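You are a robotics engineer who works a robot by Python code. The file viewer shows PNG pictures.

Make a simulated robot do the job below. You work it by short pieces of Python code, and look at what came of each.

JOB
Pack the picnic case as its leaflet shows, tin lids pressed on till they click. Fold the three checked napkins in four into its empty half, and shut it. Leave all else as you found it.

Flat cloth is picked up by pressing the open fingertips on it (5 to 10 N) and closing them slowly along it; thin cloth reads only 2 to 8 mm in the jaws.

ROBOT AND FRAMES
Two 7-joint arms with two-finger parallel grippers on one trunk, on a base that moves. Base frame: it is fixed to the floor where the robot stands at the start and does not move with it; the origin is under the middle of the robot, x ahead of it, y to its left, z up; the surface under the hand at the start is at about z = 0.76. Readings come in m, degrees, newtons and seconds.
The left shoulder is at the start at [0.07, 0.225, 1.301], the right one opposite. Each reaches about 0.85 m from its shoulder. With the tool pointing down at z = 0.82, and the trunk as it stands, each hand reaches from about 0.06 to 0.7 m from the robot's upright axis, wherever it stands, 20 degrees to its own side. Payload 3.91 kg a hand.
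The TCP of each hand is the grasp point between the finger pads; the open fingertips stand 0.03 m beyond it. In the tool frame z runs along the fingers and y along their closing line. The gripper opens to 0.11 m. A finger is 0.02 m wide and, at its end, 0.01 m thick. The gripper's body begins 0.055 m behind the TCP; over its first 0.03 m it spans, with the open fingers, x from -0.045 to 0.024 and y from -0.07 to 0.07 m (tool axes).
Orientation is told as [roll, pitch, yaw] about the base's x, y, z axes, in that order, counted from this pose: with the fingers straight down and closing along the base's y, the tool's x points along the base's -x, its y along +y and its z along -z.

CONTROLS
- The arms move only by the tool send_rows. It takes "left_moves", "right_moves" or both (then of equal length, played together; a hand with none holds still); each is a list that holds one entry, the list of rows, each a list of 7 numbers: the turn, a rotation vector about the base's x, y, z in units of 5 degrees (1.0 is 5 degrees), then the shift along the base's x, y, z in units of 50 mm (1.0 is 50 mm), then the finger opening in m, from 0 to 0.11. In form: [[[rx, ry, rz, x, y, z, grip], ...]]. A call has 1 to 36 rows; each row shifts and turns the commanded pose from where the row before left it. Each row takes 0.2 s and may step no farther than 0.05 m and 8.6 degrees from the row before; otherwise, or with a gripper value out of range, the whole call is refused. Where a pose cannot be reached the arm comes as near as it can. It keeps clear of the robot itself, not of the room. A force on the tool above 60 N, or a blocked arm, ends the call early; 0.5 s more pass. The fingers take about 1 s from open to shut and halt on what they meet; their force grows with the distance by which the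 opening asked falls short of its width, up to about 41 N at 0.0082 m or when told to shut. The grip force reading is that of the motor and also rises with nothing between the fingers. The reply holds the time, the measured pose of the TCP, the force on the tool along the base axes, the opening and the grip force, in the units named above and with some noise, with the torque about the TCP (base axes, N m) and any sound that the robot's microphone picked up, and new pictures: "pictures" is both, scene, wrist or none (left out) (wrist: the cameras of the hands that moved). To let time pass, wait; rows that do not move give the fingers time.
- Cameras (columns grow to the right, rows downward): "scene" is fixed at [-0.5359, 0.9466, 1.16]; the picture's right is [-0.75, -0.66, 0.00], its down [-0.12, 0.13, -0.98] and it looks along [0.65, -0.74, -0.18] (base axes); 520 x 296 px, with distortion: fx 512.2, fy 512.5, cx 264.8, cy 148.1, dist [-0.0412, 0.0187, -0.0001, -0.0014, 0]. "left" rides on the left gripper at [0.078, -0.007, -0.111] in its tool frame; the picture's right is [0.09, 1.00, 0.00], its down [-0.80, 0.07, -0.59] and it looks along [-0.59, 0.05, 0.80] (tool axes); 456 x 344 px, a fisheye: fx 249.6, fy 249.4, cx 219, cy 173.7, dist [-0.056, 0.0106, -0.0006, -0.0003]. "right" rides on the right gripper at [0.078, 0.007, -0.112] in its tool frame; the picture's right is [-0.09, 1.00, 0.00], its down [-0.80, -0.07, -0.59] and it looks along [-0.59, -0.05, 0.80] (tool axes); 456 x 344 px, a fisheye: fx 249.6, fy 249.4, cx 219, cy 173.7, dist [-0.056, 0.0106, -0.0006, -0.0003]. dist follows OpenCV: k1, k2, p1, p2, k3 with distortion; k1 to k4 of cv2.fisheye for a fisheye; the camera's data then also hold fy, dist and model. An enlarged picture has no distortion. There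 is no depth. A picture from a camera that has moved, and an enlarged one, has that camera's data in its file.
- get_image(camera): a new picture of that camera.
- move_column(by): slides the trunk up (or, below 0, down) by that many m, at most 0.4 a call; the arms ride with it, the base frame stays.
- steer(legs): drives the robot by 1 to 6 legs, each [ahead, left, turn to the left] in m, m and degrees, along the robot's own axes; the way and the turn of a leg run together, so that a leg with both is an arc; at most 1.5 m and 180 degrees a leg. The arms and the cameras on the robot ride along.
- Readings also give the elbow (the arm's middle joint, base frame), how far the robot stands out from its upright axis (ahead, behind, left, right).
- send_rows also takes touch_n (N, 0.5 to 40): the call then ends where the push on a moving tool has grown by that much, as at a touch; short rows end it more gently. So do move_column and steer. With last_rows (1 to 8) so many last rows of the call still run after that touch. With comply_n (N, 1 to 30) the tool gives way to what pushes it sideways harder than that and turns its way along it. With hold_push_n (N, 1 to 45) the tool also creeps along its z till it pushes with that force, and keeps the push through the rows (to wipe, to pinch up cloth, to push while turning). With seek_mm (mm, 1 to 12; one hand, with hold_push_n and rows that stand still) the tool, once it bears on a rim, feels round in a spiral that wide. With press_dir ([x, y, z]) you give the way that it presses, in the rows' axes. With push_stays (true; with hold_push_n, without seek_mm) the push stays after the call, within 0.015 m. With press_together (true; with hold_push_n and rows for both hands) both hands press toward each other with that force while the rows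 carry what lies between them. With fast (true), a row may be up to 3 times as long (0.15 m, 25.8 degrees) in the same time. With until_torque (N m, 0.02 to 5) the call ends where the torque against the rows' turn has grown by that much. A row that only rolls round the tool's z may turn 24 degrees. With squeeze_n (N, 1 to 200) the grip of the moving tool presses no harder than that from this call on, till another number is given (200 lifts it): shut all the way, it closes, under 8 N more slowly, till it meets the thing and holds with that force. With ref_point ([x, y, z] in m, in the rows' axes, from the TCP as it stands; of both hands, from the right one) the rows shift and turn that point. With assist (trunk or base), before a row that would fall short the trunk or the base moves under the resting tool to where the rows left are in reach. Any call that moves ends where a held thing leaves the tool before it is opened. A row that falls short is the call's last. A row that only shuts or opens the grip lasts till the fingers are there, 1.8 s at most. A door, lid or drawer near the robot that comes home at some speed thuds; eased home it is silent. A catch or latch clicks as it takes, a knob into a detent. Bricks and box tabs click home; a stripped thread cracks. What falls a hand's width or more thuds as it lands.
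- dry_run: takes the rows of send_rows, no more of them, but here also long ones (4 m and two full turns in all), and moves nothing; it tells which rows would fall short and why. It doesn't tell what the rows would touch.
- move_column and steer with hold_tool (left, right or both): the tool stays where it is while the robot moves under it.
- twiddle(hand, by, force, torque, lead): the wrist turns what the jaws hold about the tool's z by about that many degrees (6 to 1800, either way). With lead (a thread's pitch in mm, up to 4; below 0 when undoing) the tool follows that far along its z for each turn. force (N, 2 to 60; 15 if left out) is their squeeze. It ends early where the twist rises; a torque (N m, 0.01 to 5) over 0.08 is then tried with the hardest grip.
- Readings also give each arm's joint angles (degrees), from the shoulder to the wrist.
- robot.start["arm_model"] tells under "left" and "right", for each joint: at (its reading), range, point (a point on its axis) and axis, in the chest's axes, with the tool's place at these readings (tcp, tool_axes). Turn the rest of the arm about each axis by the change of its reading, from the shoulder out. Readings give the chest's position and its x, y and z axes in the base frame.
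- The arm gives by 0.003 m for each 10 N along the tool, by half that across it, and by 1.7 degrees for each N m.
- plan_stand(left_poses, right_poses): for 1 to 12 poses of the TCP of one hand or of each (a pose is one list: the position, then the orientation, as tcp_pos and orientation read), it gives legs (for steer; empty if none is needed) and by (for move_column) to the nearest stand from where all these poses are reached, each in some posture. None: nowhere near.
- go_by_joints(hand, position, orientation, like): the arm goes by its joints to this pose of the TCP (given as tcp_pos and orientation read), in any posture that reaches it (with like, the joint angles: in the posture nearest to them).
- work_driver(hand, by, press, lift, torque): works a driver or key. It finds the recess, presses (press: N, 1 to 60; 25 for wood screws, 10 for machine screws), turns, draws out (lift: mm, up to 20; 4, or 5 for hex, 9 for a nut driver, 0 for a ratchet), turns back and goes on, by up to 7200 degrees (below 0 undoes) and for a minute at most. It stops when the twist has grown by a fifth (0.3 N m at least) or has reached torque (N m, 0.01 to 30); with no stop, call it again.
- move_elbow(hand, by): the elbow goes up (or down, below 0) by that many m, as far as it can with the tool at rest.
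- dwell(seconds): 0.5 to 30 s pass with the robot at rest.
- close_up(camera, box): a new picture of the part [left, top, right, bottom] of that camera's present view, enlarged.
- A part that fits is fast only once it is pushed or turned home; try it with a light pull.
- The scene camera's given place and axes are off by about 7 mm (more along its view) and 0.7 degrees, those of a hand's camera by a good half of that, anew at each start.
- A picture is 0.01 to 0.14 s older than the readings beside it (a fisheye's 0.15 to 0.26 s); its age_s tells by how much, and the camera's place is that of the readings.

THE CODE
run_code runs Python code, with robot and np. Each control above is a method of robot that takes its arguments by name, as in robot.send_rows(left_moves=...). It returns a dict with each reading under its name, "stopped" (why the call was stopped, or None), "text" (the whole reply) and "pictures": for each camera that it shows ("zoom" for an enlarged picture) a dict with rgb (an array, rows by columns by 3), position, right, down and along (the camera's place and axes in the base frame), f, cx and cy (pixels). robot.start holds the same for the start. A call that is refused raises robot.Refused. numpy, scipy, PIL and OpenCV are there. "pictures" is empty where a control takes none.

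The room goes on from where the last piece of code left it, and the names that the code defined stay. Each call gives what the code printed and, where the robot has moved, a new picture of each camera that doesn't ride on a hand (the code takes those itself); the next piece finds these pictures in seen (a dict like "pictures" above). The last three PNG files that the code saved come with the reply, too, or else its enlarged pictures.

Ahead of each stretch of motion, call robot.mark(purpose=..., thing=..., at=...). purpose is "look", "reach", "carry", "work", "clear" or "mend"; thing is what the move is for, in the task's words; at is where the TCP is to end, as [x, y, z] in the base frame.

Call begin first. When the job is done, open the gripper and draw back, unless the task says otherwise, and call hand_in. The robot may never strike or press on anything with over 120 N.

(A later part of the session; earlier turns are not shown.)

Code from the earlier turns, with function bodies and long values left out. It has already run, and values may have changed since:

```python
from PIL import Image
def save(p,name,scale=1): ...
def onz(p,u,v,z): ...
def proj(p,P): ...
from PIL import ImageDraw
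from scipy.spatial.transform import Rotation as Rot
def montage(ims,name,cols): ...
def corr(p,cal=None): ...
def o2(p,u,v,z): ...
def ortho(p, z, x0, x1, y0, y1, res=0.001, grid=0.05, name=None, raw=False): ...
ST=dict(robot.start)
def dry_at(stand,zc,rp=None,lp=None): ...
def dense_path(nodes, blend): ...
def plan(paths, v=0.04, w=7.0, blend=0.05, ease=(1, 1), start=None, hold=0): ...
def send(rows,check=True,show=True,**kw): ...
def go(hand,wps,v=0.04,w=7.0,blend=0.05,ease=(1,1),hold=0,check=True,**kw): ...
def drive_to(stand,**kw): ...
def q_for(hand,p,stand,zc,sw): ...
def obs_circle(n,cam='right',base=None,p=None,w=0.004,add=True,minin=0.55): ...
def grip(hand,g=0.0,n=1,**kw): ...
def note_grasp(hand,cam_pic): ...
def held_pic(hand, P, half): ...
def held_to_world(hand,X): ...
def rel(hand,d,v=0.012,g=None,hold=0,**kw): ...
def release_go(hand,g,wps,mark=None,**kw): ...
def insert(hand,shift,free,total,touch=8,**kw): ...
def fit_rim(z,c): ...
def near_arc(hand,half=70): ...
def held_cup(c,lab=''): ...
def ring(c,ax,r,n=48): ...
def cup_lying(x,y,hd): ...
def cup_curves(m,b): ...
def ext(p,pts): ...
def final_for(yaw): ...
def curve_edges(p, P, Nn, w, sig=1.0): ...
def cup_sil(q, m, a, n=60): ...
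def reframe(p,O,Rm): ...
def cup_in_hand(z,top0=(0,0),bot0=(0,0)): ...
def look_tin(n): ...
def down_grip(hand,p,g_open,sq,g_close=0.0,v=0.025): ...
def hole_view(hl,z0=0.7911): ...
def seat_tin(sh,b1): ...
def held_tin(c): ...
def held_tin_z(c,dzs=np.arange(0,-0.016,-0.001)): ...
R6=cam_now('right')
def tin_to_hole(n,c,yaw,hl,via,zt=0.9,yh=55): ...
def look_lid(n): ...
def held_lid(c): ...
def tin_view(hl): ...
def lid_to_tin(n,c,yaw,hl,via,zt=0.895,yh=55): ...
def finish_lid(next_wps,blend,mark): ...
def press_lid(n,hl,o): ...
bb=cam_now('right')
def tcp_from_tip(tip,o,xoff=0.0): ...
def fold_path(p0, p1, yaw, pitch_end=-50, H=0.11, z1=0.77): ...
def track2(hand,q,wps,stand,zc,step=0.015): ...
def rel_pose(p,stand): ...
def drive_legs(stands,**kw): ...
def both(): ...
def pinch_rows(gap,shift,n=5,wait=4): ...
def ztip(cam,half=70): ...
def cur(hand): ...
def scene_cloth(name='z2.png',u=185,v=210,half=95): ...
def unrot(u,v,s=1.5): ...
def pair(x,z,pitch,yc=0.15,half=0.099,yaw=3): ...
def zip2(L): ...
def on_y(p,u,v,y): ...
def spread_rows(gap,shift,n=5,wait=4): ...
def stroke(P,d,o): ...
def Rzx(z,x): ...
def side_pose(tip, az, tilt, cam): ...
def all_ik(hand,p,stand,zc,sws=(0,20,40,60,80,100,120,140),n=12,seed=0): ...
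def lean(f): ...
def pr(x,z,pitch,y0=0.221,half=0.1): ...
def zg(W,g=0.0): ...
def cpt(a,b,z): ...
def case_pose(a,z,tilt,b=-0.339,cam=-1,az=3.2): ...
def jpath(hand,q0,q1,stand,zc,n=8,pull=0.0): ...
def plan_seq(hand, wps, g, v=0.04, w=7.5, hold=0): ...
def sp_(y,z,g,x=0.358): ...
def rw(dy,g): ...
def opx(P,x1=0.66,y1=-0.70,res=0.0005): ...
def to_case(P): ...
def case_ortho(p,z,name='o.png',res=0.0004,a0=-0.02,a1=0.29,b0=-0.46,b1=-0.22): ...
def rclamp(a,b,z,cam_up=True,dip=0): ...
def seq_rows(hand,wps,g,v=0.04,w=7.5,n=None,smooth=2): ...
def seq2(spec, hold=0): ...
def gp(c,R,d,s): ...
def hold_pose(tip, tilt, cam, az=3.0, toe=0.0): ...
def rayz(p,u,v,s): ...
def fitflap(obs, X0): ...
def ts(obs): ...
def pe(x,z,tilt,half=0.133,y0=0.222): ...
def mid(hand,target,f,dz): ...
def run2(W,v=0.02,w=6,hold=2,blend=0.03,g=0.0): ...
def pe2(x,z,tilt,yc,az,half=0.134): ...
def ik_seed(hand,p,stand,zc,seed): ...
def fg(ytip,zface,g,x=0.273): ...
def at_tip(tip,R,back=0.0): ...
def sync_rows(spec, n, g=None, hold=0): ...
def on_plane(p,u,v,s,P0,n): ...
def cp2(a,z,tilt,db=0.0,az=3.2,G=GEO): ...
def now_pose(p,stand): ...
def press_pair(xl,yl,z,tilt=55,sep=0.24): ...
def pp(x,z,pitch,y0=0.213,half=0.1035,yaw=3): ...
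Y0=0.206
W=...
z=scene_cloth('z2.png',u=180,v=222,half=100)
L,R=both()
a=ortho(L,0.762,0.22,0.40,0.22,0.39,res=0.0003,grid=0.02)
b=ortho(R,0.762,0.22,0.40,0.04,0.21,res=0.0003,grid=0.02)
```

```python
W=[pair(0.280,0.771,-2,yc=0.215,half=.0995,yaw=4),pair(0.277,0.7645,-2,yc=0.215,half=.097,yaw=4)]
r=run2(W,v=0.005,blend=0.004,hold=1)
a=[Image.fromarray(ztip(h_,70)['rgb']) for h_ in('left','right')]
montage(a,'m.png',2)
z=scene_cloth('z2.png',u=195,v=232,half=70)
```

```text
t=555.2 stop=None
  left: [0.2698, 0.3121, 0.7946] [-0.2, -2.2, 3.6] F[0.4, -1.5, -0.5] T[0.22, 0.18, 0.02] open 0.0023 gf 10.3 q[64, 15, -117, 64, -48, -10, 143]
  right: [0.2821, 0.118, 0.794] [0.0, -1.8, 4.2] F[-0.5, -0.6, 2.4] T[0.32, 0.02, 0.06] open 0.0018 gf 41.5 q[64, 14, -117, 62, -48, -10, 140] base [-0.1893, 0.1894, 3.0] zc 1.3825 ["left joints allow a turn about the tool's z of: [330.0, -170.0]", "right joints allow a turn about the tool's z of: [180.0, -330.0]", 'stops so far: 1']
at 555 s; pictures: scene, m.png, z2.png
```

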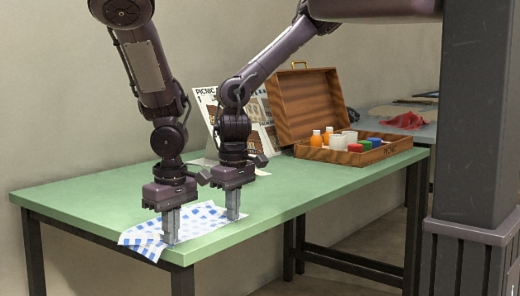

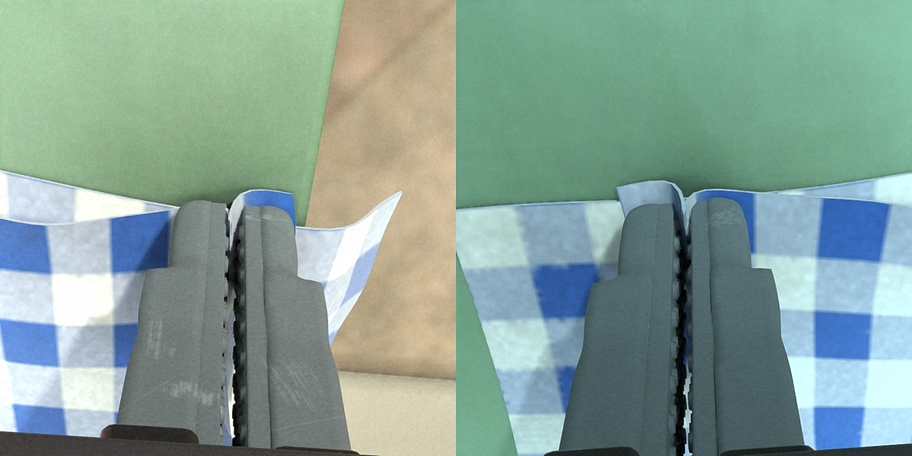

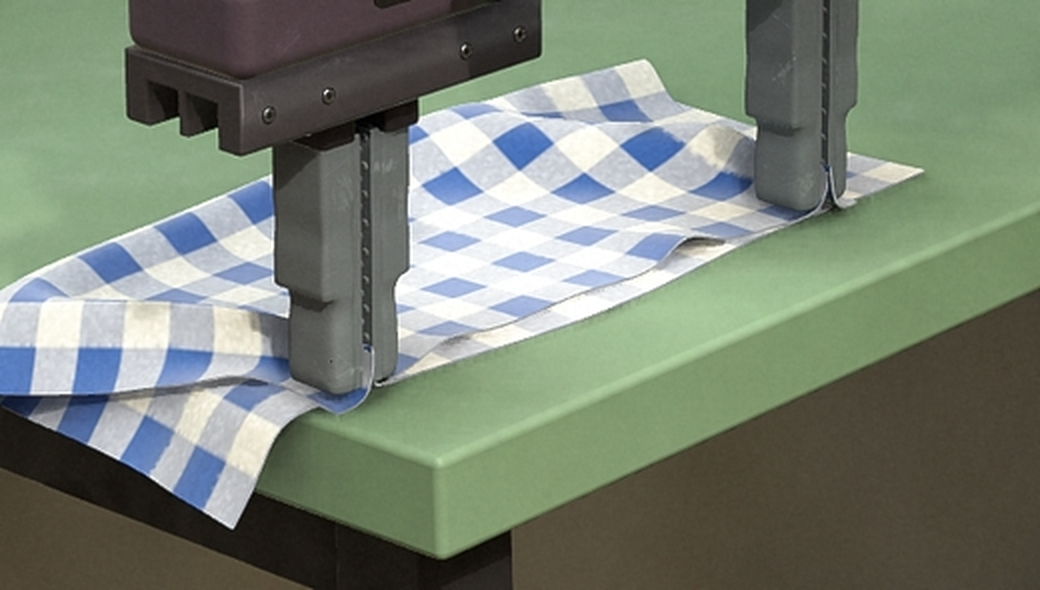

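```python
robot.mark(purpose='clear',thing='blue napkin',at=[0.25,0.22,0.88])
r=send({'left':spread_rows(0.046,(0.0,0.024),wait=3),'right':spread_rows(0.046,(0.002,-0.024),wait=3)},check=False,hold_push_n=5)
cl,cr=cur('left'),cur('right')
P={'left':[[cl[0],cl[1]+0.003,0.815,0,-3,3,0.046],[0.275,0.36,0.875,0,-12,-8,0.05]],'right':[[cr[0],cr[1]-0.003,0.815,0,-3,3,0.046],[0.285,0.09,0.875,0,-12,12,0.05]]}
r=send(plan(P,v=0.025,blend=0.02,hold=2))
z=scene_cloth('z2.png',u=180,v=225,half=95)
L,R=both()
a=ortho(L,0.763,0.22,0.46,0.20,0.40,res=0.0004,grid=0.02);b=ortho(R,0.763,0.22,0.46,0.03,0.23,res=0.0004,grid=0.02)
montage([a,b],'o.png',2)
```

```text
t=557.5 stop=None
  left: [0.2696, 0.3362, 0.7931] [-0.3, -1.8, 3.8] F[-0.9, 0.7, 0.1] T[0.01, -0.19, -0.09] open 0.046 gf 0.0 q[64, 18, -117, 65, -47, -10, 140]
  right: [0.2848, 0.0935, 0.7944] [0.0, -1.7, 4.1] F[-0.1, -1.2, 1.0] T[0.3, -0.01, -0.2] open 0.0463 gf 0.1 q[65, 17, -117, 64, -48, -10, 138] base [-0.1893, 0.1894, 3.0] zc 1.3824 ["left joints allow a turn about the tool's z of: [330.0, -180.0]", "right joints allow a turn about the tool's z of: [180.0, -330.0]", 'stops so far: 1']
t=559.7 stop=None
  left: [0.2752, 0.3597, 0.8753] [0.4, -11.9, -8.1] F[0.6, 0.1, -1.3] T[0.01, 0.1, 0.04] open 0.0489 gf 0.1 q[76, 32, -120, 90, -44, -21, 134]
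  right: [0.2853, 0.0901, 0.875] [-0.2, -11.9, 12.0] F[-1.2, 0.8, 0.6] T[-0.21, -0.31, -0.13] open 0.0494 gf 0.0 q[75, 29, -118, 89, -46, -22, 138] base [-0.1893, 0.1894, 3.0] zc 1.3821 ["left joints allow a turn about the tool's z of: [320.0, -210.0]", "right joints allow a turn about the tool's z of: [200.0, -330.0]", 'stops so far: 1']
at 560 s; pictures: scene, z2.png, o.png
```

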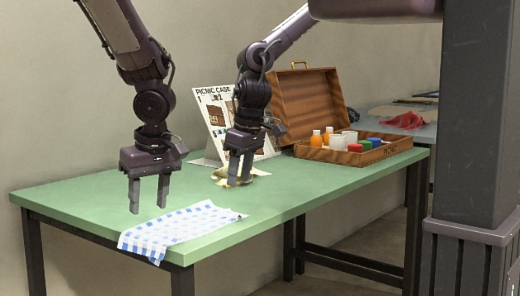

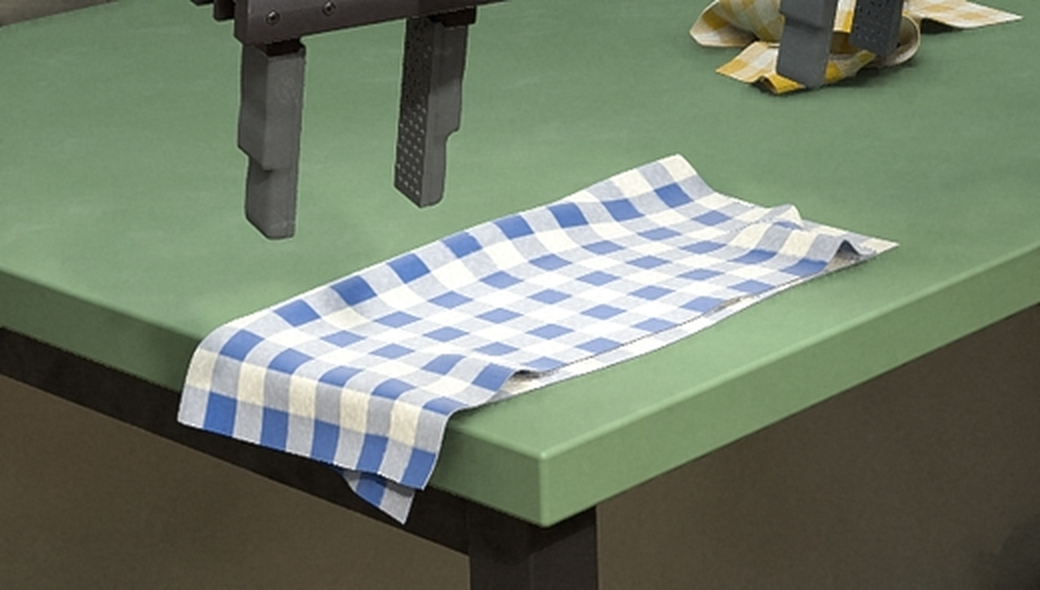

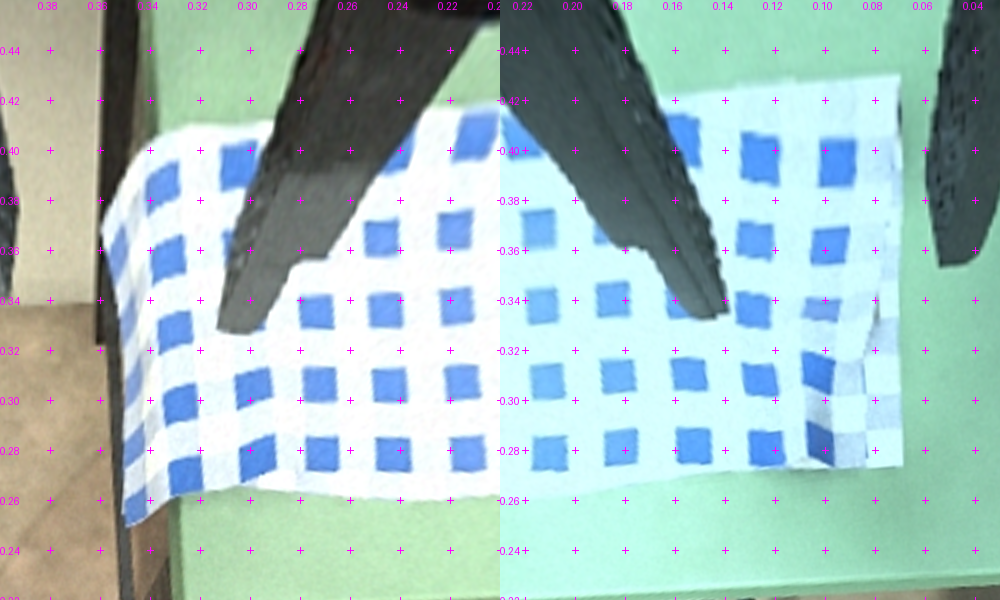

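```python
save(L,'L.png',2)
QS=(0.30,0.86,-87.0)
def qp(ytip,z,tilt=0,xc=0.334,sep=0.098,toe=12,g=None,zr=None,yr=None):
    lf=np.array([0.9986,0.0523,0])
    cl_=np.array([xc-(ytip-0.34)*0.052,ytip,z]);cr_=np.array([xc-((yr or ytip)-0.34)*0.052,yr or ytip,zr or z])
    return hold_pose(cr_-lf*sep/2,tilt,-1,az=-87,toe=-toe),hold_pose(cl_+lf*sep/2,tilt,1,az=-87,toe=toe)
for stand in[(0.30,0.86,-87),(0.30,0.92,-87)]:
  for zc_ in(1.22,1.28,1.33):
    Wq=[qp(0.39,0.86,20),qp(0.385,0.755,0),qp(0.325,0.755,0),qp(0.33,0.82,10),qp(0.30,0.93,45),qp(0.32,1.04,70)]
    out=[]
    for i,h_ in((0,'right'),(1,'left')):
        q1_,e0,*_=track2(h_,np.array([60,25,-122,78,-10,-35,42.]),[Wq[0][i],Wq[1][i]],stand,zc_);q2_=track2(h_,q1_,[w[i] for w in Wq[1:]],stand,zc_);out.append((np.round(q1_).astype(int).tolist(),e0,np.round(q2_[0]).astype(int).tolist(),q2_[1:3]))
    print(stand,zc_,out)
```

```text
(0.3, 0.86, -87) 1.22 [([27, 19, -112, 68, 83, -19, -40], 0, [96, 31, -80, 100, -83, -6, 66], (0, 1)), ([27, 21, -113, 69, 83, -19, -40], 0, [96, 33, -81, 100, -83, -6, 65], (0, 1))]
(0.3, 0.86, -87) 1.28 [([24, 8, -122, 41, 83, -26, -23], 0, [82, 31, -74, 99, -83, -17, 62], (0, 1)), ([24, 9, -121, 43, 83, -24, -24], 0, [83, 33, -74, 100, -83, -17, 61], (0, 1))]
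(0.3, 0.86, -87) 1.33 [([16, -6, -146, 3, 68, -44, 10], 3, [70, 30, -67, 97, -83, -27, 56], (11, 1)), ([16, -5, -146, 3, 69, -44, 10], 2, [70, 31, -67, 98, -83, -27, 55], (10, 1))]
(0.3, 0.92, -87) 1.22 [([43, 12, -136, 58, 83, -41, -23], 1, [93, 26, -78, 83, -83, -8, 54], (0, 1)), ([43, 12, -135, 58, 83, -41, -23], 1, [94, 26, -78, 83, -83, -8, 54], (0, 1))]
(0.3, 0.92, -87) 1.28 [([35, 2, -146, 33, 74, -48, -2], 0, [83, 26, -74, 84, -81, -17, 50], (0, 2)), ([35, 3, -146, 33, 74, -48, -2], 0, [83, 27, -74, 84, -80, -16, 51], (0, 2))]
(0.3, 0.92, -87) 1.33 [([22, -6, -146, 3, 58, -42, 18], 10, [68, 24, -60, 81, -83, -30, 42], (23, 1)), ([22, -6, -146, 3, 59, -42, 18], 10, [68, 24, -60, 81, -83, -30, 42], (22, 1))]
at 560 s; pictures: L.png
```

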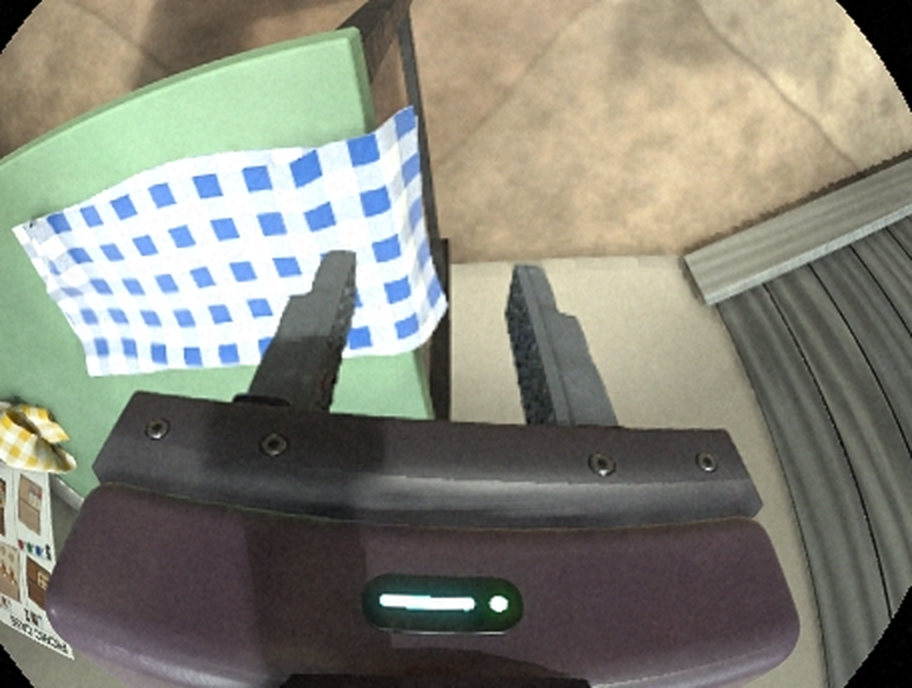

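```python
import inspect
pl=robot.get_image(camera='left')['pictures']['left'];pr=robot.get_image(camera='right')['pictures']['right'];psn=robot.get_image(camera='scene')['pictures']['scene']
from PIL import Image
Image.fromarray(np.hstack([pl['rgb'],pr['rgb']])).resize((1824,688)).save('a.png')
Image.fromarray(psn['rgb']).resize((1560,888)).save('b.png')
```

```text
at 560 s; pictures: a.png, b.png
```

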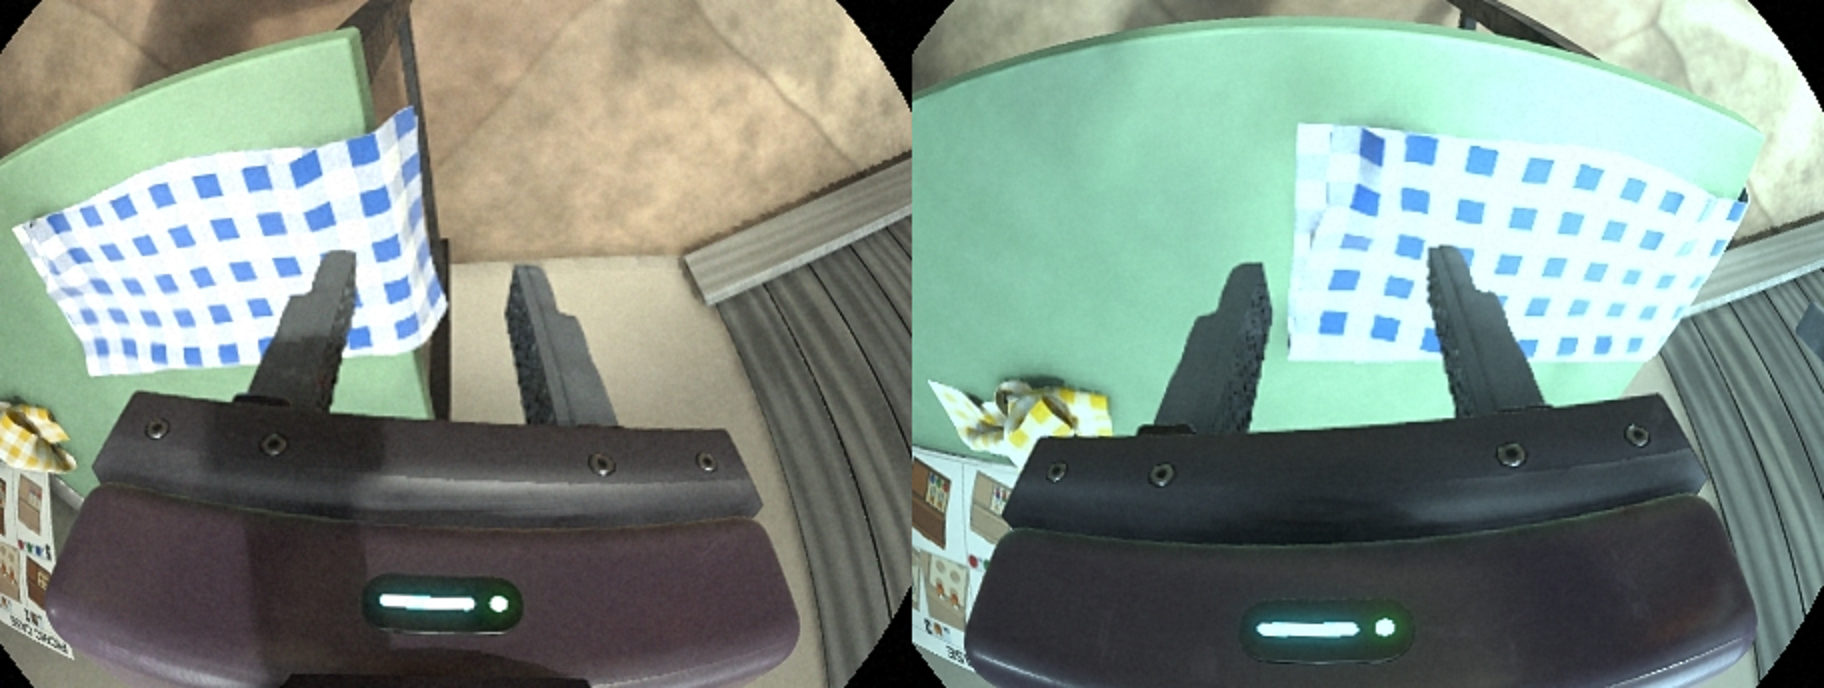

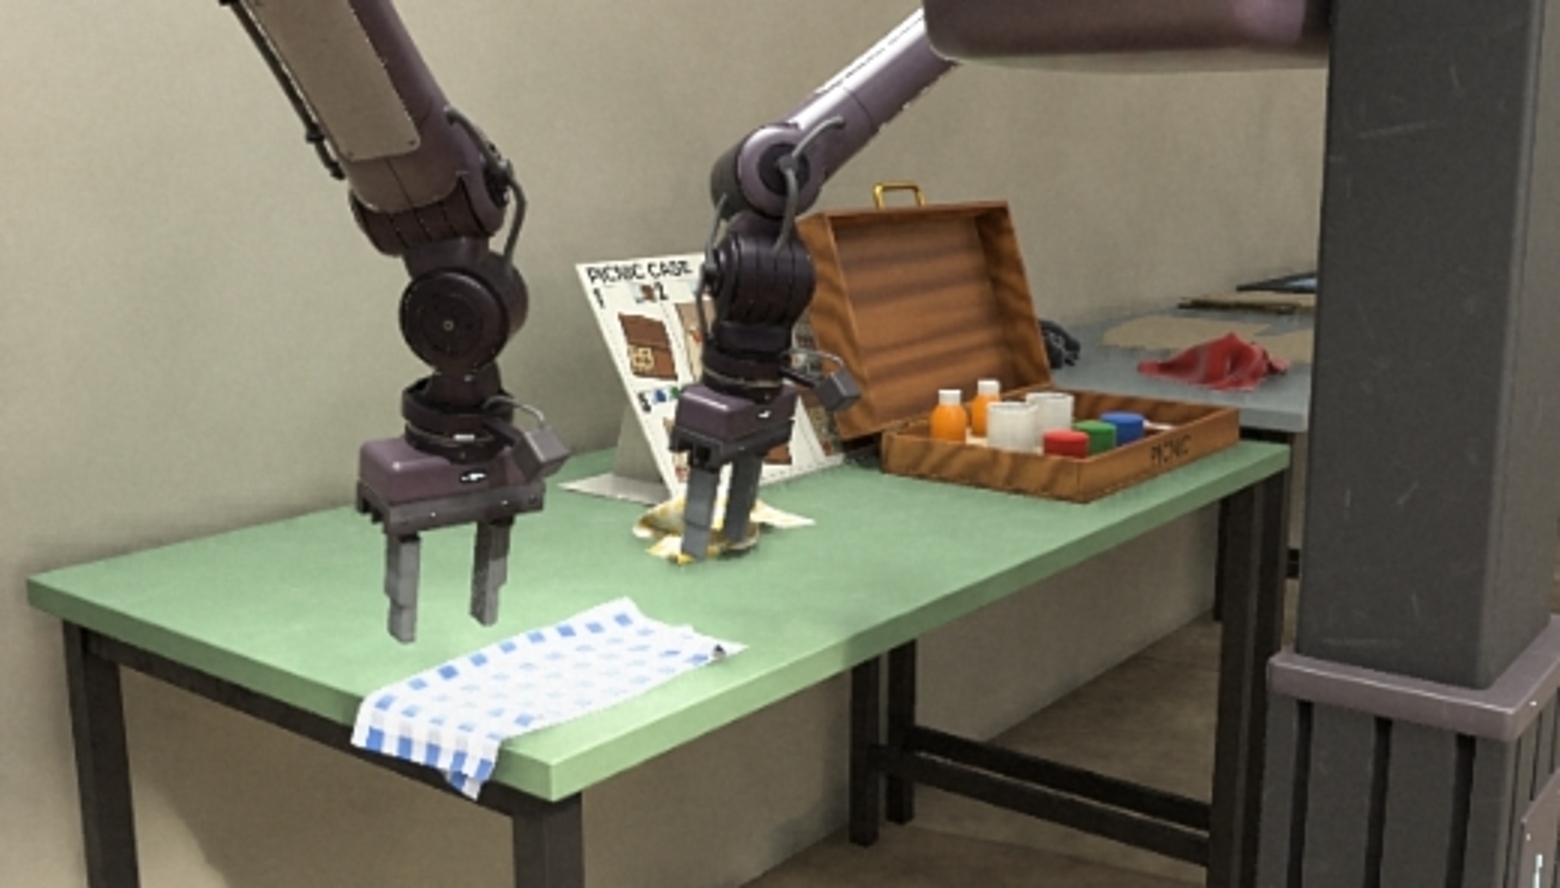

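```python
cands=[]
def walk(name,o,d=0):
    if isinstance(o,dict):
        if 'rgb' in o and 'position' in o:
            cands.append((name,o));return
        if d<3:
            for k,v in list(o.items()): walk(f'{name}[{k}]',v,d+1)
    elif isinstance(o,(list,tuple)) and d<3 and len(o)<50:
        for k,v in enumerate(o): walk(f'{name}[{k}]',v,d+1)
for k,v in list(globals().items()):
    if k not in('cands',) and not k.startswith('_'): walk(k,v)
print(len(cands))
pl['cam']='left';pr['cam']='right'
hits=[];seenid=set()
for n,p in cands:
    if id(p) in seenid: continue
    seenid.add(id(p))
    try:
        P=np.array([[-0.35,0.9,0.0]])
        if ((P-p['position'])@p['along'])[0]<0.05: continue
        u,v=proj(p,P)[0];H,W=p['rgb'].shape[:2]
        if 0<u<W and 0<v<H: hits.append((n,p));print(n,np.round(p['position'],2),round(u),round(v),(W,H))
    except Exception as e: print(n,e)
```

```text
176
R3 [ 0.44 -0.06  1.01] 442 15 (456, 344)
R4 [ 0.44 -0.06  0.94] 454 17 (456, 344)
R6 [ 0.33 -0.79  0.95] 437 190 (456, 344)
bb [ 0.33 -0.72  0.96] 435 184 (456, 344)
at 560 s; pictures: none, as the robot has not moved
```

```python
hits=[];seenid=set()
for n,p in cands:
    if id(p) in seenid: continue
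    seenid.add(id(p))
    H,W=p['rgb'].shape[:2]
    if (W,H)!=(456,344): continue
    sc=0
    for P in [(-0.2,0.9,0),(-0.2,0.7,0),(-0.2,1.1,0),(-0.3,0.7,0),(-0.536,0.947,0.6),(-0.4,0.6,0),(-0.1,0.9,0)]:
        P=np.array([P],float)
        if ((P-p['position'])@p['along'])[0]<0.05: continue
        u,v=proj(p,P)[0]
        if 0<u<W and 0<v<H and np.hypot(u-219,v-174)<260: sc+=1
    if sc: hits.append((sc,n,p))
hits.sort(key=lambda t:-t[0])
print([(s,n,np.round(p['position'],2).tolist()) for s,n,p in hits[:12]])
ims=[]
for s,n,p in hits[:6]:
    im=Image.fromarray(p['rgb']).resize((684,516));d=ImageDraw.Draw(im);d.text((5,5),n,fill=(255,0,0))
    for P in [(-0.2,0.9,0),(-0.536,0.947,0)]:
        u,v=proj(p,np.array([P],float))[0]*1.5;d.ellipse([u-4,v-4,u+4,v+4],outline=(255,0,0))
    ims.append(im)
montage(ims,'a.png',3)
```

```text
[(6, 'R6', [0.33, -0.79, 0.95]), (6, 'bb', [0.33, -0.72, 0.96]), (4, 'R3', [0.44, -0.06, 1.01]), (2, 'L2', [0.42, 0.24, 1.02]), (2, 'L3', [0.36, 0.26, 1.0]), (1, 'R4', [0.44, -0.06, 0.94]), (1, 'R9', [0.27, -0.19, 1.01])]
at 560 s; pictures: none, as the robot has not moved
```

```python
import os
print(os.getcwd(), len(ims), montage)
M=Image.new('RGB',(684*3,516*2))
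for k,i in enumerate(ims): M.paste(i,((k%3)*684,(k//3)*516))
M.save('m1.png')
```

```text
/workdir/runs/start0 6 <function montage at 0x7f2364dba020>
at 560 s; pictures: none, as the robot has not moved
```

View /workdir/runs/start0/m1.png

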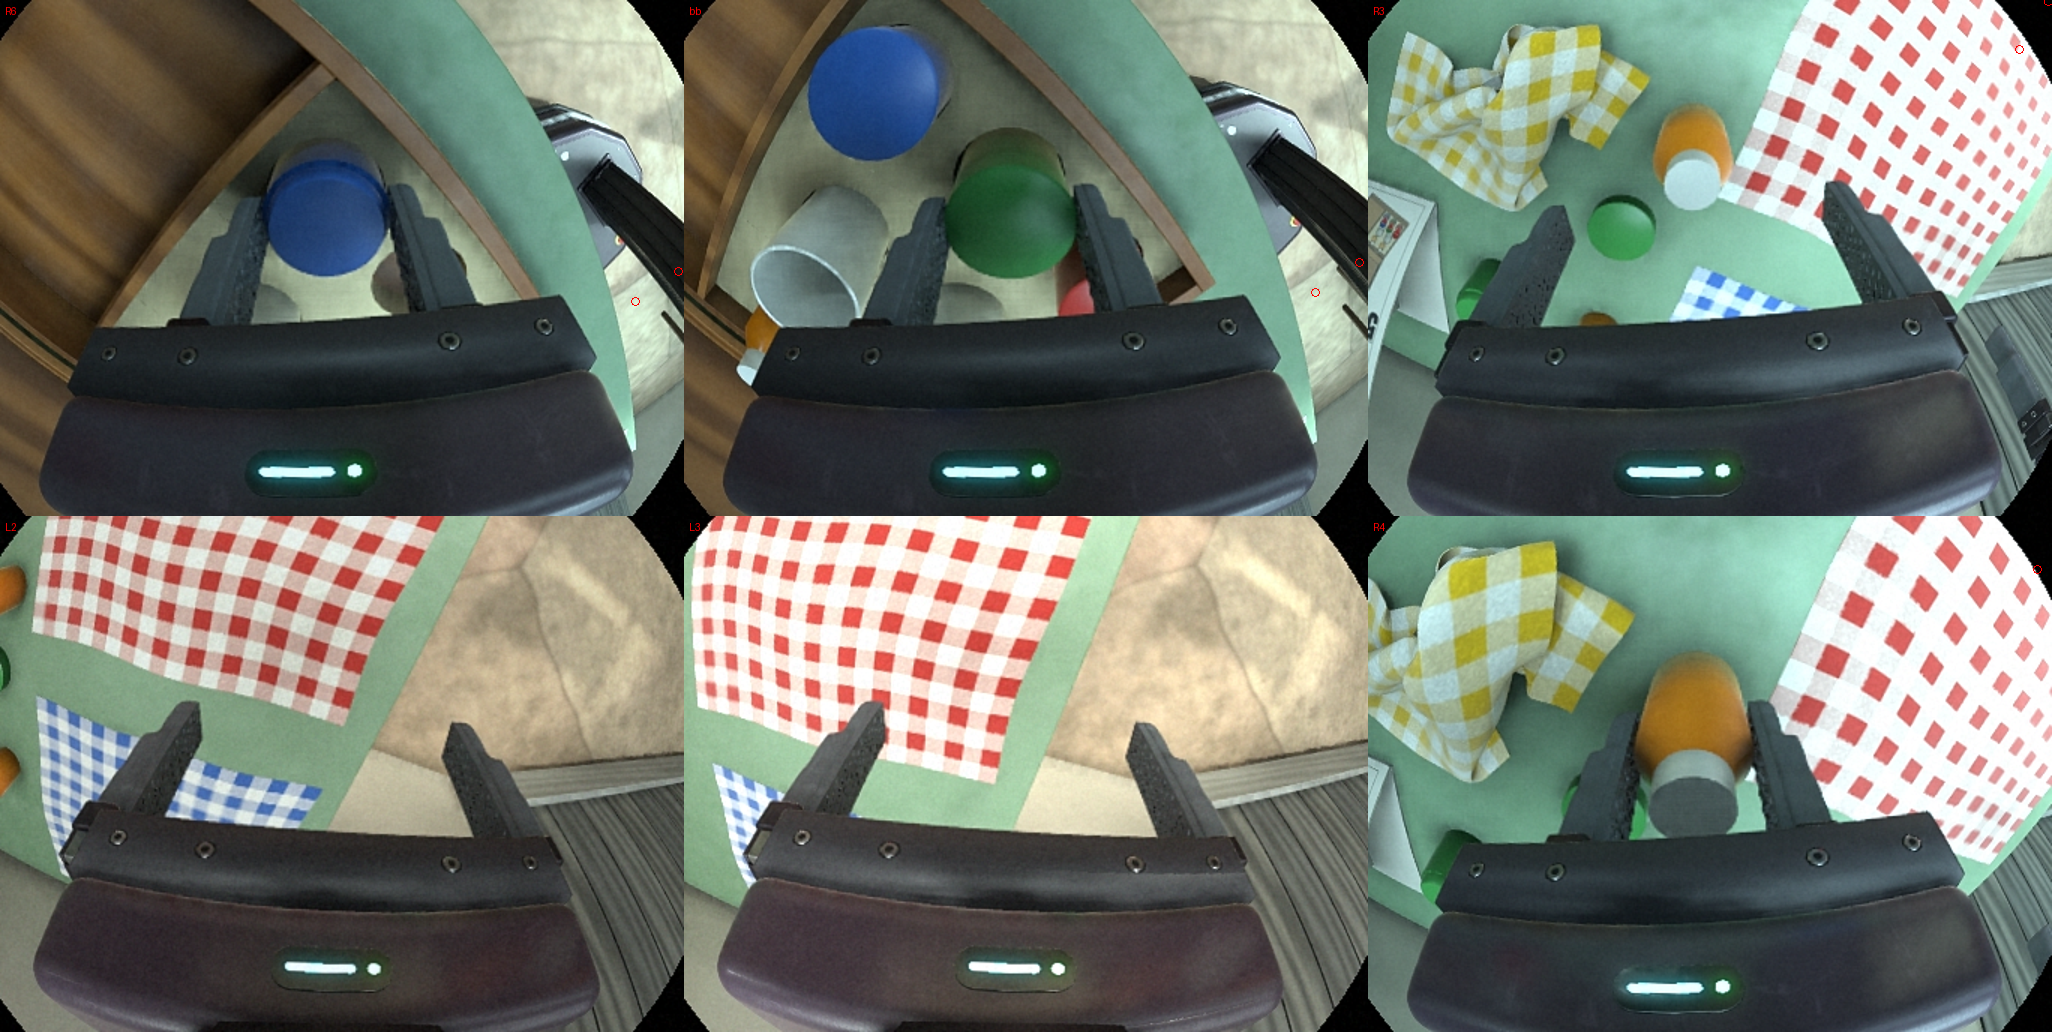

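```python
for n,p in (('R6',R6),('bb',bb)):
    Image.fromarray(p['rgb'][150:250,400:456]).resize((448,800),Image.BICUBIC).save(n+'_c.png')
M=Image.new('RGB',(896,800));M.paste(Image.open('R6_c.png'),(0,0));M.paste(Image.open('bb_c.png'),(448,0));M.save('m2.png')
for p,u,v in((R6,662/1.5,311/1.5),(bb,(1342-684)/1.5,302/1.5)):
    p['cam']='right';print(onz(corr(p),u,v,0.0))
```

```text
[-0.3946  1.2326  0.    ]
[-0.385   1.2038  0.    ]
at 560 s; pictures: R6_c.png, bb_c.png, m2.png
```

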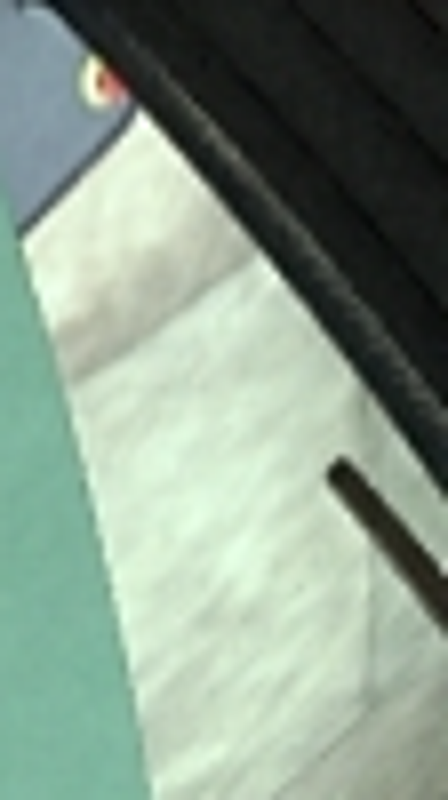

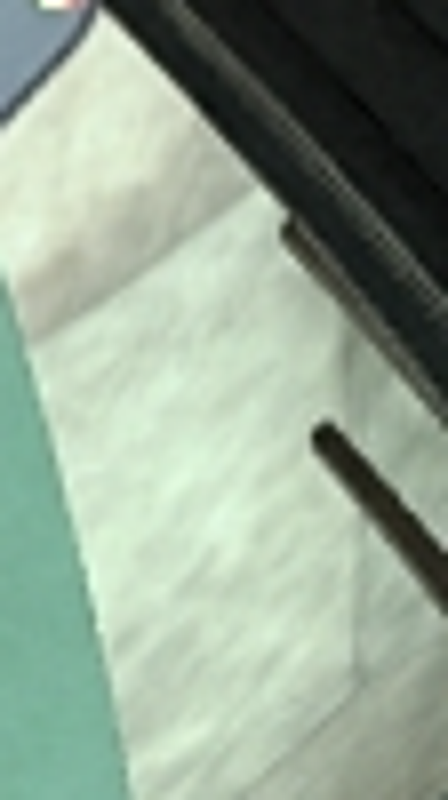

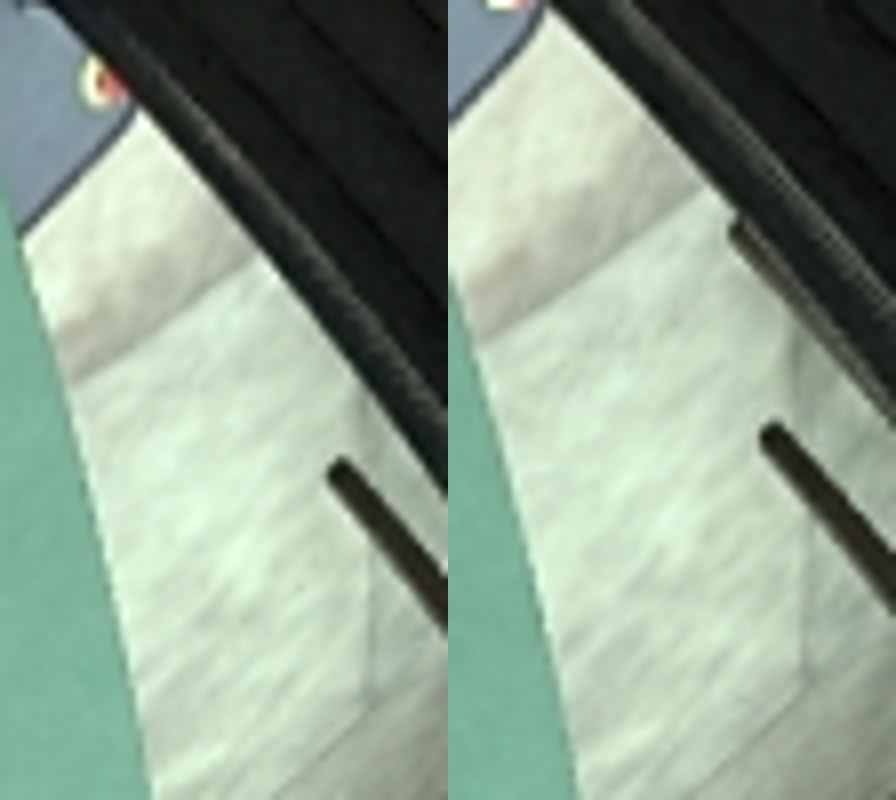

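```python
print(onz(corr(bb),400+290/8-.5,150+228/8-.5,0.0),onz(corr(bb),400+322/8-.5,150+432/8-.5,0.0))
def arc_pts(s0,s1,n=12):
    x,y,hd=s0;th=np.radians(s1[2]-hd);d=Rot.from_euler('z',-np.radians(hd)-th/2).apply([s1[0]-x,s1[1]-y,0])/np.sinc(th/2/np.pi);out=[]
    for f in np.linspace(0,1,n+1):
        v=Rot.from_euler('z',np.radians(hd)+th*f/2).apply(d*f)*np.sinc(th*f/2/np.pi);out.append((x+v[0],y+v[1],hd+np.degrees(th*f)))
    return np.array(out)
s0=tuple(ST['robot x, y, heading'])
for QS in[(0.30,0.86,-87),(0.2,0.84,-75)]:
    A=arc_pts(s0,QS)
    print(QS);print(np.c_[A,np.hypot(A[:,0]-0.24,A[:,1]-0.30),np.hypot(A[:,0]+0.536,A[:,1]-0.947)].round(2))
```

```text
[-0.3563  0.8589  0.    ] [-0.3995  1.2529  0.    ]
(0.3, 0.86, -87)
[[ -0.19   0.19   3.     0.44   0.83]
 [ -0.2    0.27  -4.5    0.44   0.76]
 [ -0.19   0.34 -12.     0.44   0.69]
 [ -0.18   0.42 -19.5    0.44   0.64]
 [ -0.16   0.49 -27.     0.44   0.59]
 [ -0.12   0.56 -34.5    0.45   0.56]
 [ -0.08   0.63 -42.     0.46   0.55]
 [ -0.03   0.68 -49.5    0.47   0.57]
 [  0.02   0.74 -57.     0.49   0.6 ]
 [  0.08   0.78 -64.5    0.51   0.64]
 [  0.15   0.82 -72.     0.52   0.7 ]
 [  0.23   0.84 -79.5    0.54   0.77]
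 [  0.3    0.86 -87.     0.56   0.84]]
(0.2, 0.84, -75)
[[ -0.19   0.19   3.     0.44   0.83]
 [ -0.2    0.26  -3.5    0.44   0.77]
 [ -0.19   0.33 -10.     0.43   0.71]
 [ -0.18   0.39 -16.5    0.43   0.66]
 [ -0.17   0.46 -23.     0.44   0.61]
 [ -0.14   0.52 -29.5    0.44   0.58]
 [ -0.11   0.58 -36.     0.45   0.56]
 [ -0.07   0.64 -42.5    0.46   0.56]
 [ -0.03   0.69 -49.     0.47   0.57]
 [  0.02   0.74 -55.5    0.49   0.6 ]
 [  0.08   0.78 -62.     0.51   0.64]
 [  0.14   0.81 -68.5    0.52   0.69]
 [  0.2    0.84 -75.     0.54   0.74]]
at 560 s; pictures: none, as the robot has not moved
```

```python
def qseq():
    return [qp(0.40,0.83,45),qp(0.39,0.78,20),qp(0.385,0.746,0),qp(0.323,0.746,0),qp(0.323,0.7565,0),qp(0.349,0.772,0),qp(0.339,0.763,0),qp(0.33,0.86,5),qp(0.33,0.95,40),qp(0.36,1.05,76)]
ql=np.array(ST['left_joint angles']);qr=np.array(ST['right_joint angles'])
for QS in[(0.305,0.86,-87),(0.305,0.92,-87),(0.305,0.80,-87)]:
  for zc in(1.2,1.26,1.32,1.38):
    W=[qp(0.37,0.875-(1.382-zc),78,sep=0.25,toe=5)]+qseq()
    d=dry_at(QS,zc,[w[0] for w in W],[w[1] for w in W])
    print(QS,zc,d['text'][:260].replace('\n',' | '))
    print('   ',track2('left',ql,[w[1] for w in W[:8]],QS,zc),track2('right',qr,[w[0] for w in W[:8]],QS,zc))
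```

```text
(0.305, 0.86, -87) 1.2 left hand would fall short: row 11 (row 11: the arm would meet the robot's body; short by 0.086 m and 28.0 degrees; another posture of the arm reaches the last pose; with assist the robot looks for a place from which the rows are in reach) | right hand would fal
    (array([  32.0233,   22.2598, -109.7739,   72.4962,   77.2925,  -21.0934,
        -40.2444]), 0, 1, (2, np.int64(3)), 19) (array([  31.9389,   22.2897, -109.6657,   72.4861,   77.3053,  -20.9449,
        -40.034 ]), 0, 1, (2, np.int64(3)), 19)
(0.305, 0.86, -87) 1.26 every row is in reach
    (array([  29.6042,   12.445 , -116.8416,   50.1269,   77.8415,  -23.5719,
        -25.9328]), 2, 1, (2, np.int64(3)), 8) (array([  29.5075,   12.4215, -116.6827,   50.0508,   77.8576,  -23.3979,
        -25.7355]), 2, 1, (2, np.int64(3)), 8)
(0.305, 0.86, -87) 1.32 left hand would fall short: row 5 (row 5: joint 3, 4 at its end (1 is at the shoulder); short by 0.042 m and 0.0 degrees; another posture of the arm reaches the last pose; with assist the robot looks for a place from which the rows are in reach) | right hand wou
    (array([  19.7086,   -6.1782, -136.7206,    3.7038,   67.1188,  -35.0181,
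          8.2065]), 10, 1, (1, np.int64(3)), -6) (array([  19.6484,   -6.3075, -137.4805,    3.3189,   66.8111,  -35.627 ,
          9.057 ]), 10, 1, (1, np.int64(3)), -6)
(0.305, 0.86, -87) 1.38 left hand would fall short: row 4, 5, 6, 7, 8, 9 (row 4: joint 3, 4 at its end (1 is at the shoulder); short by 0.019 m and 9.0 degrees; another posture of the arm reaches the last pose; with assist the robot looks for a place from which the rows are in reach)
    (array([  20.0147,   -6.2142, -146.    ,    3.    ,   54.2706,  -41.1944,
         20.554 ]), 45, 1, (1, np.int64(3)), -6) (array([  20.0191,   -6.2637, -146.    ,    3.    ,   54.2514,  -41.2103,
         20.7707]), 46, 1, (1, np.int64(3)), -6)
(0.305, 0.92, -87) 1.2 every row is in reach
    (array([  51.7713,   11.4967, -140.0492,   60.4277,   77.1462,  -47.3529,
        -16.1841]), 10, 1, (2, np.int64(3)), 10) (array([  47.1059,   15.6861, -129.4008,   61.8539,   75.4794,  -38.0015,
        -21.3638]), 0, 1, (2, np.int64(3)), 13)
(0.305, 0.92, -87) 1.26 every row is in reach
    (array([  42.192 ,    4.3257, -143.0065,   38.6552,   69.5683,  -46.9481,
         -1.1818]), 0, 1, (2, np.int64(3)), 1) (array([  42.3167,    5.0647, -143.1005,   39.0999,   70.113 ,  -46.6654,
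         -0.9999]), 0, 1, (2, np.int64(3)), 1)
(0.305, 0.92, -87) 1.32 left hand would fall short: row 4, 5, 6, 8 (row 4: joint 3, 4 at its end (1 is at the shoulder); short by 0.005 m and 2.0 degrees; another posture of the arm reaches the last pose; with assist the robot looks for a place from which the rows are in reach) | right
    (array([  26.3804,   -6.7154, -146.    ,    3.    ,   52.911 ,  -40.765 ,
         22.3126]), 23, 1, (2, np.int64(3)), -7) (array([  26.3337,   -6.1541, -146.    ,    3.    ,   53.4078,  -40.6434,
         22.7084]), 22, 1, (2, np.int64(3)), -6)
(0.305, 0.92, -87) 1.38 left hand would fall short: row 4, 5, 6, 7, 8, 9 (row 4: the arm is stretched; short by 0.026 m and 12.0 degrees; another posture of the arm reaches the last pose; with assist the robot looks for a place from which the rows are in reach) | right hand would fall 
    (array([  25.6904,   -6.9928, -146.    ,    3.    ,   44.454 ,  -38.5008,
         27.3487]), 108, 1, (1, np.int64(3)), -10) (array([  25.6421,   -6.4944, -146.    ,    3.    ,   44.8904,  -38.4296,
         27.7186]), 63, 1, (1, np.int64(3)), -7)
(0.305, 0.8, -87) 1.2 left hand would fall short: row 11 (row 11: joint 6 at its end (1 is at the shoulder); short by 0.045 m and 14.0 degrees; another posture of the arm reaches the last pose; with assist the robot looks for a place from which the rows are in reach) | right hand wou
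    (array([  63.8167,   -0.8979, -146.    ,   84.1819,  -68.754 , -114.    ,
        122.8855]), 21, 1, (2, np.int64(3)), -3) (array([  63.522 ,   -1.6838, -146.    ,   83.4912,  -68.3966, -114.    ,
        122.6779]), 20, 1, (2, np.int64(3)), -4)
(0.305, 0.8, -87) 1.26 left hand would fall short: row 11 (row 11: joint 6 at its end (1 is at the shoulder); short by 0.023 m and 8.0 degrees; another posture of the arm reaches the last pose; with assist the robot looks for a place from which the rows are in reach) | right hand woul
    (array([  16.981 ,   17.6733, -100.6922,   60.8104,   78.4598,   -7.6857,
        -39.4994]), 2, 1, (1, np.int64(3)), 14) (array([  49.5251,   -7.1036, -146.    ,   60.7832,  -83.    , -114.    ,
        139.5768]), 30, 1, (2, np.int64(3)), -8)
(0.305, 0.8, -87) 1.32 left hand would fall short: row 11 (row 11: the arm would meet the robot's body; short by 0.053 m and 17.0 degrees; another posture of the arm reaches the last pose; with assist the robot looks for a place from which the rows are in reach) | right hand would fal
    (array([  12.8675,    2.0289, -101.0825,   26.4459,   78.1395,   -4.0123,
        -21.5372]), 2, 1, (1, np.int64(3)), -9) (array([  16.1158,   -0.3263, -118.7898,   20.9621,   80.1143,  -20.6107,
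        -13.562 ]), 2, 1, (1, np.int64(3)), -8)
(0.305, 0.8, -87) 1.38 left hand would fall short: row 4, 5, 6, 7, 8 (row 4: the arm can't take that pose from this posture; short by 0.019 m and 9.0 degrees; another posture of the arm reaches the last pose; with assist the robot looks for a place from which the rows are in reach) | 
    (array([  14.2655,   -5.5374, -146.    ,    3.    ,   63.8369,  -42.9278,
         13.5479]), 36, 1, (1, np.int64(3)), -6) (array([  14.309 ,   -6.1578, -146.    ,    3.    ,   63.3847,  -43.0177,
         13.5397]), 37, 1, (1, np.int64(3)), -6)
at 560 s; pictures: scene
```

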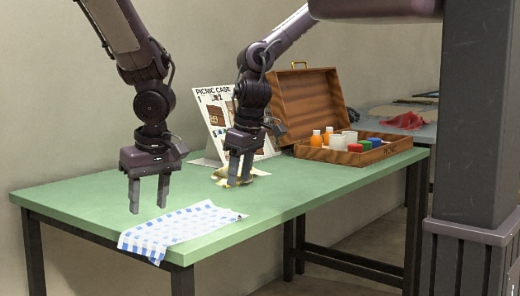

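```python
QS=(0.305,0.88,-87);ZQ=1.23;dzq=ST['chest position'][2]-ZQ
W=[qp(0.375,0.865,68,sep=0.24,toe=4),qp(0.38,0.88,36,sep=0.15,toe=9),qp(0.39,0.746+dzq,0)]
Wn=[(now_pose(a,QS),now_pose(b,QS)) for a,b in W]
for a,b in Wn: print(np.round(a,3),np.round(b,3))
rows=plan({'right':[list(a)+[0.062] for a,b in Wn],'left':[list(b)+[0.062] for a,b in Wn]},v=0.04,w=7.5,blend=0.04)
print(len(rows['left']));d=robot.dry_run(left_moves=[rows['left']],right_moves=[rows['right']]);print(d['text'])
```

```text
[  0.311   0.094   0.893 -22.049  -3.708  94.501] [  0.298   0.338   0.893  22.049  -3.708 -88.501]
[  0.291   0.135   0.897 -54.337  -5.276 100.302] [  0.283   0.295   0.897  54.337  -5.276 -94.302]
[  0.274   0.159   0.898 -90.     -0.    105.   ] [  0.269   0.269   0.898  90.      0.    -99.   ]
22
every row is in reach
at 560 s; pictures: scene
```

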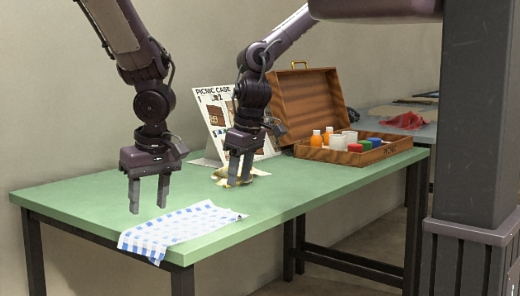

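```python
robot.mark(purpose='reach',thing='blue napkin, overhanging end',at=[0.334,0.356,0.746])
r=send(rows,check=False)
print(ST['stands out'],ST['left_elbow'],ST['right_elbow'],ST['chest position'])
```

```text
t=564.6 stop=None
  left: [0.2679, 0.27, 0.8979] [89.6, -0.1, -99.2] F[-0.7, -0.8, 0.6] T[0.06, 0.04, 0.25] open 0.0619 gf 0.0 q[30, 16, -119, 60, 84, -25, -33]
  right: [0.2741, 0.1593, 0.8975] [-89.7, 0.0, 105.1] F[-1.9, 1.1, 0.6] T[0.14, 0.27, -0.45] open 0.0624 gf 0.0 q[30, 16, -120, 60, 84, -25, -33] base [-0.1893, 0.1894, 3.0] zc 1.3826 ["left joints allow a turn about the tool's z of: [140.0, -270.0]", "right joints allow a turn about the tool's z of: [270.0, -140.0]", 'stops so far: 1']
[0.49, 0.26, 0.37, 0.37] [0.004, 0.492, 1.123] [0.034, -0.088, 1.123] [-0.1832, 0.1914, 1.3826]
at 565 s; pictures: scene
```

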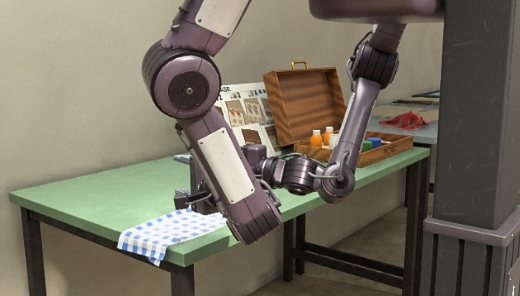

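```python
r=drive_legs([(-0.05,0.60,-42),QS])
a,b=both()
Image.fromarray(np.hstack([a['rgb'],b['rgb']])).resize((1596,602),Image.LANCZOS).save('a.png')
```

```text
t=570.4 stop=None
  left: [0.3886, 0.4171, 0.8981] [89.6, -0.2, 168.9] F[-1.0, -0.1, -0.5] T[-0.11, -0.05, 0.29] open 0.0619 gf 0.1 q[30, 16, -120, 60, 84, -25, -33]
  right: [0.2786, 0.4148, 0.8981] [-89.7, -0.1, 13.3] F[-1.1, 1.4, 1.5] T[0.38, -0.26, 0.15] open 0.0624 gf 0.1 q[30, 16, -120, 60, 84, -25, -33] base [0.319, 0.8714, -88.9] zc 1.3826 ['stops so far: 1']
at 570 s; pictures: scene, a.png
```

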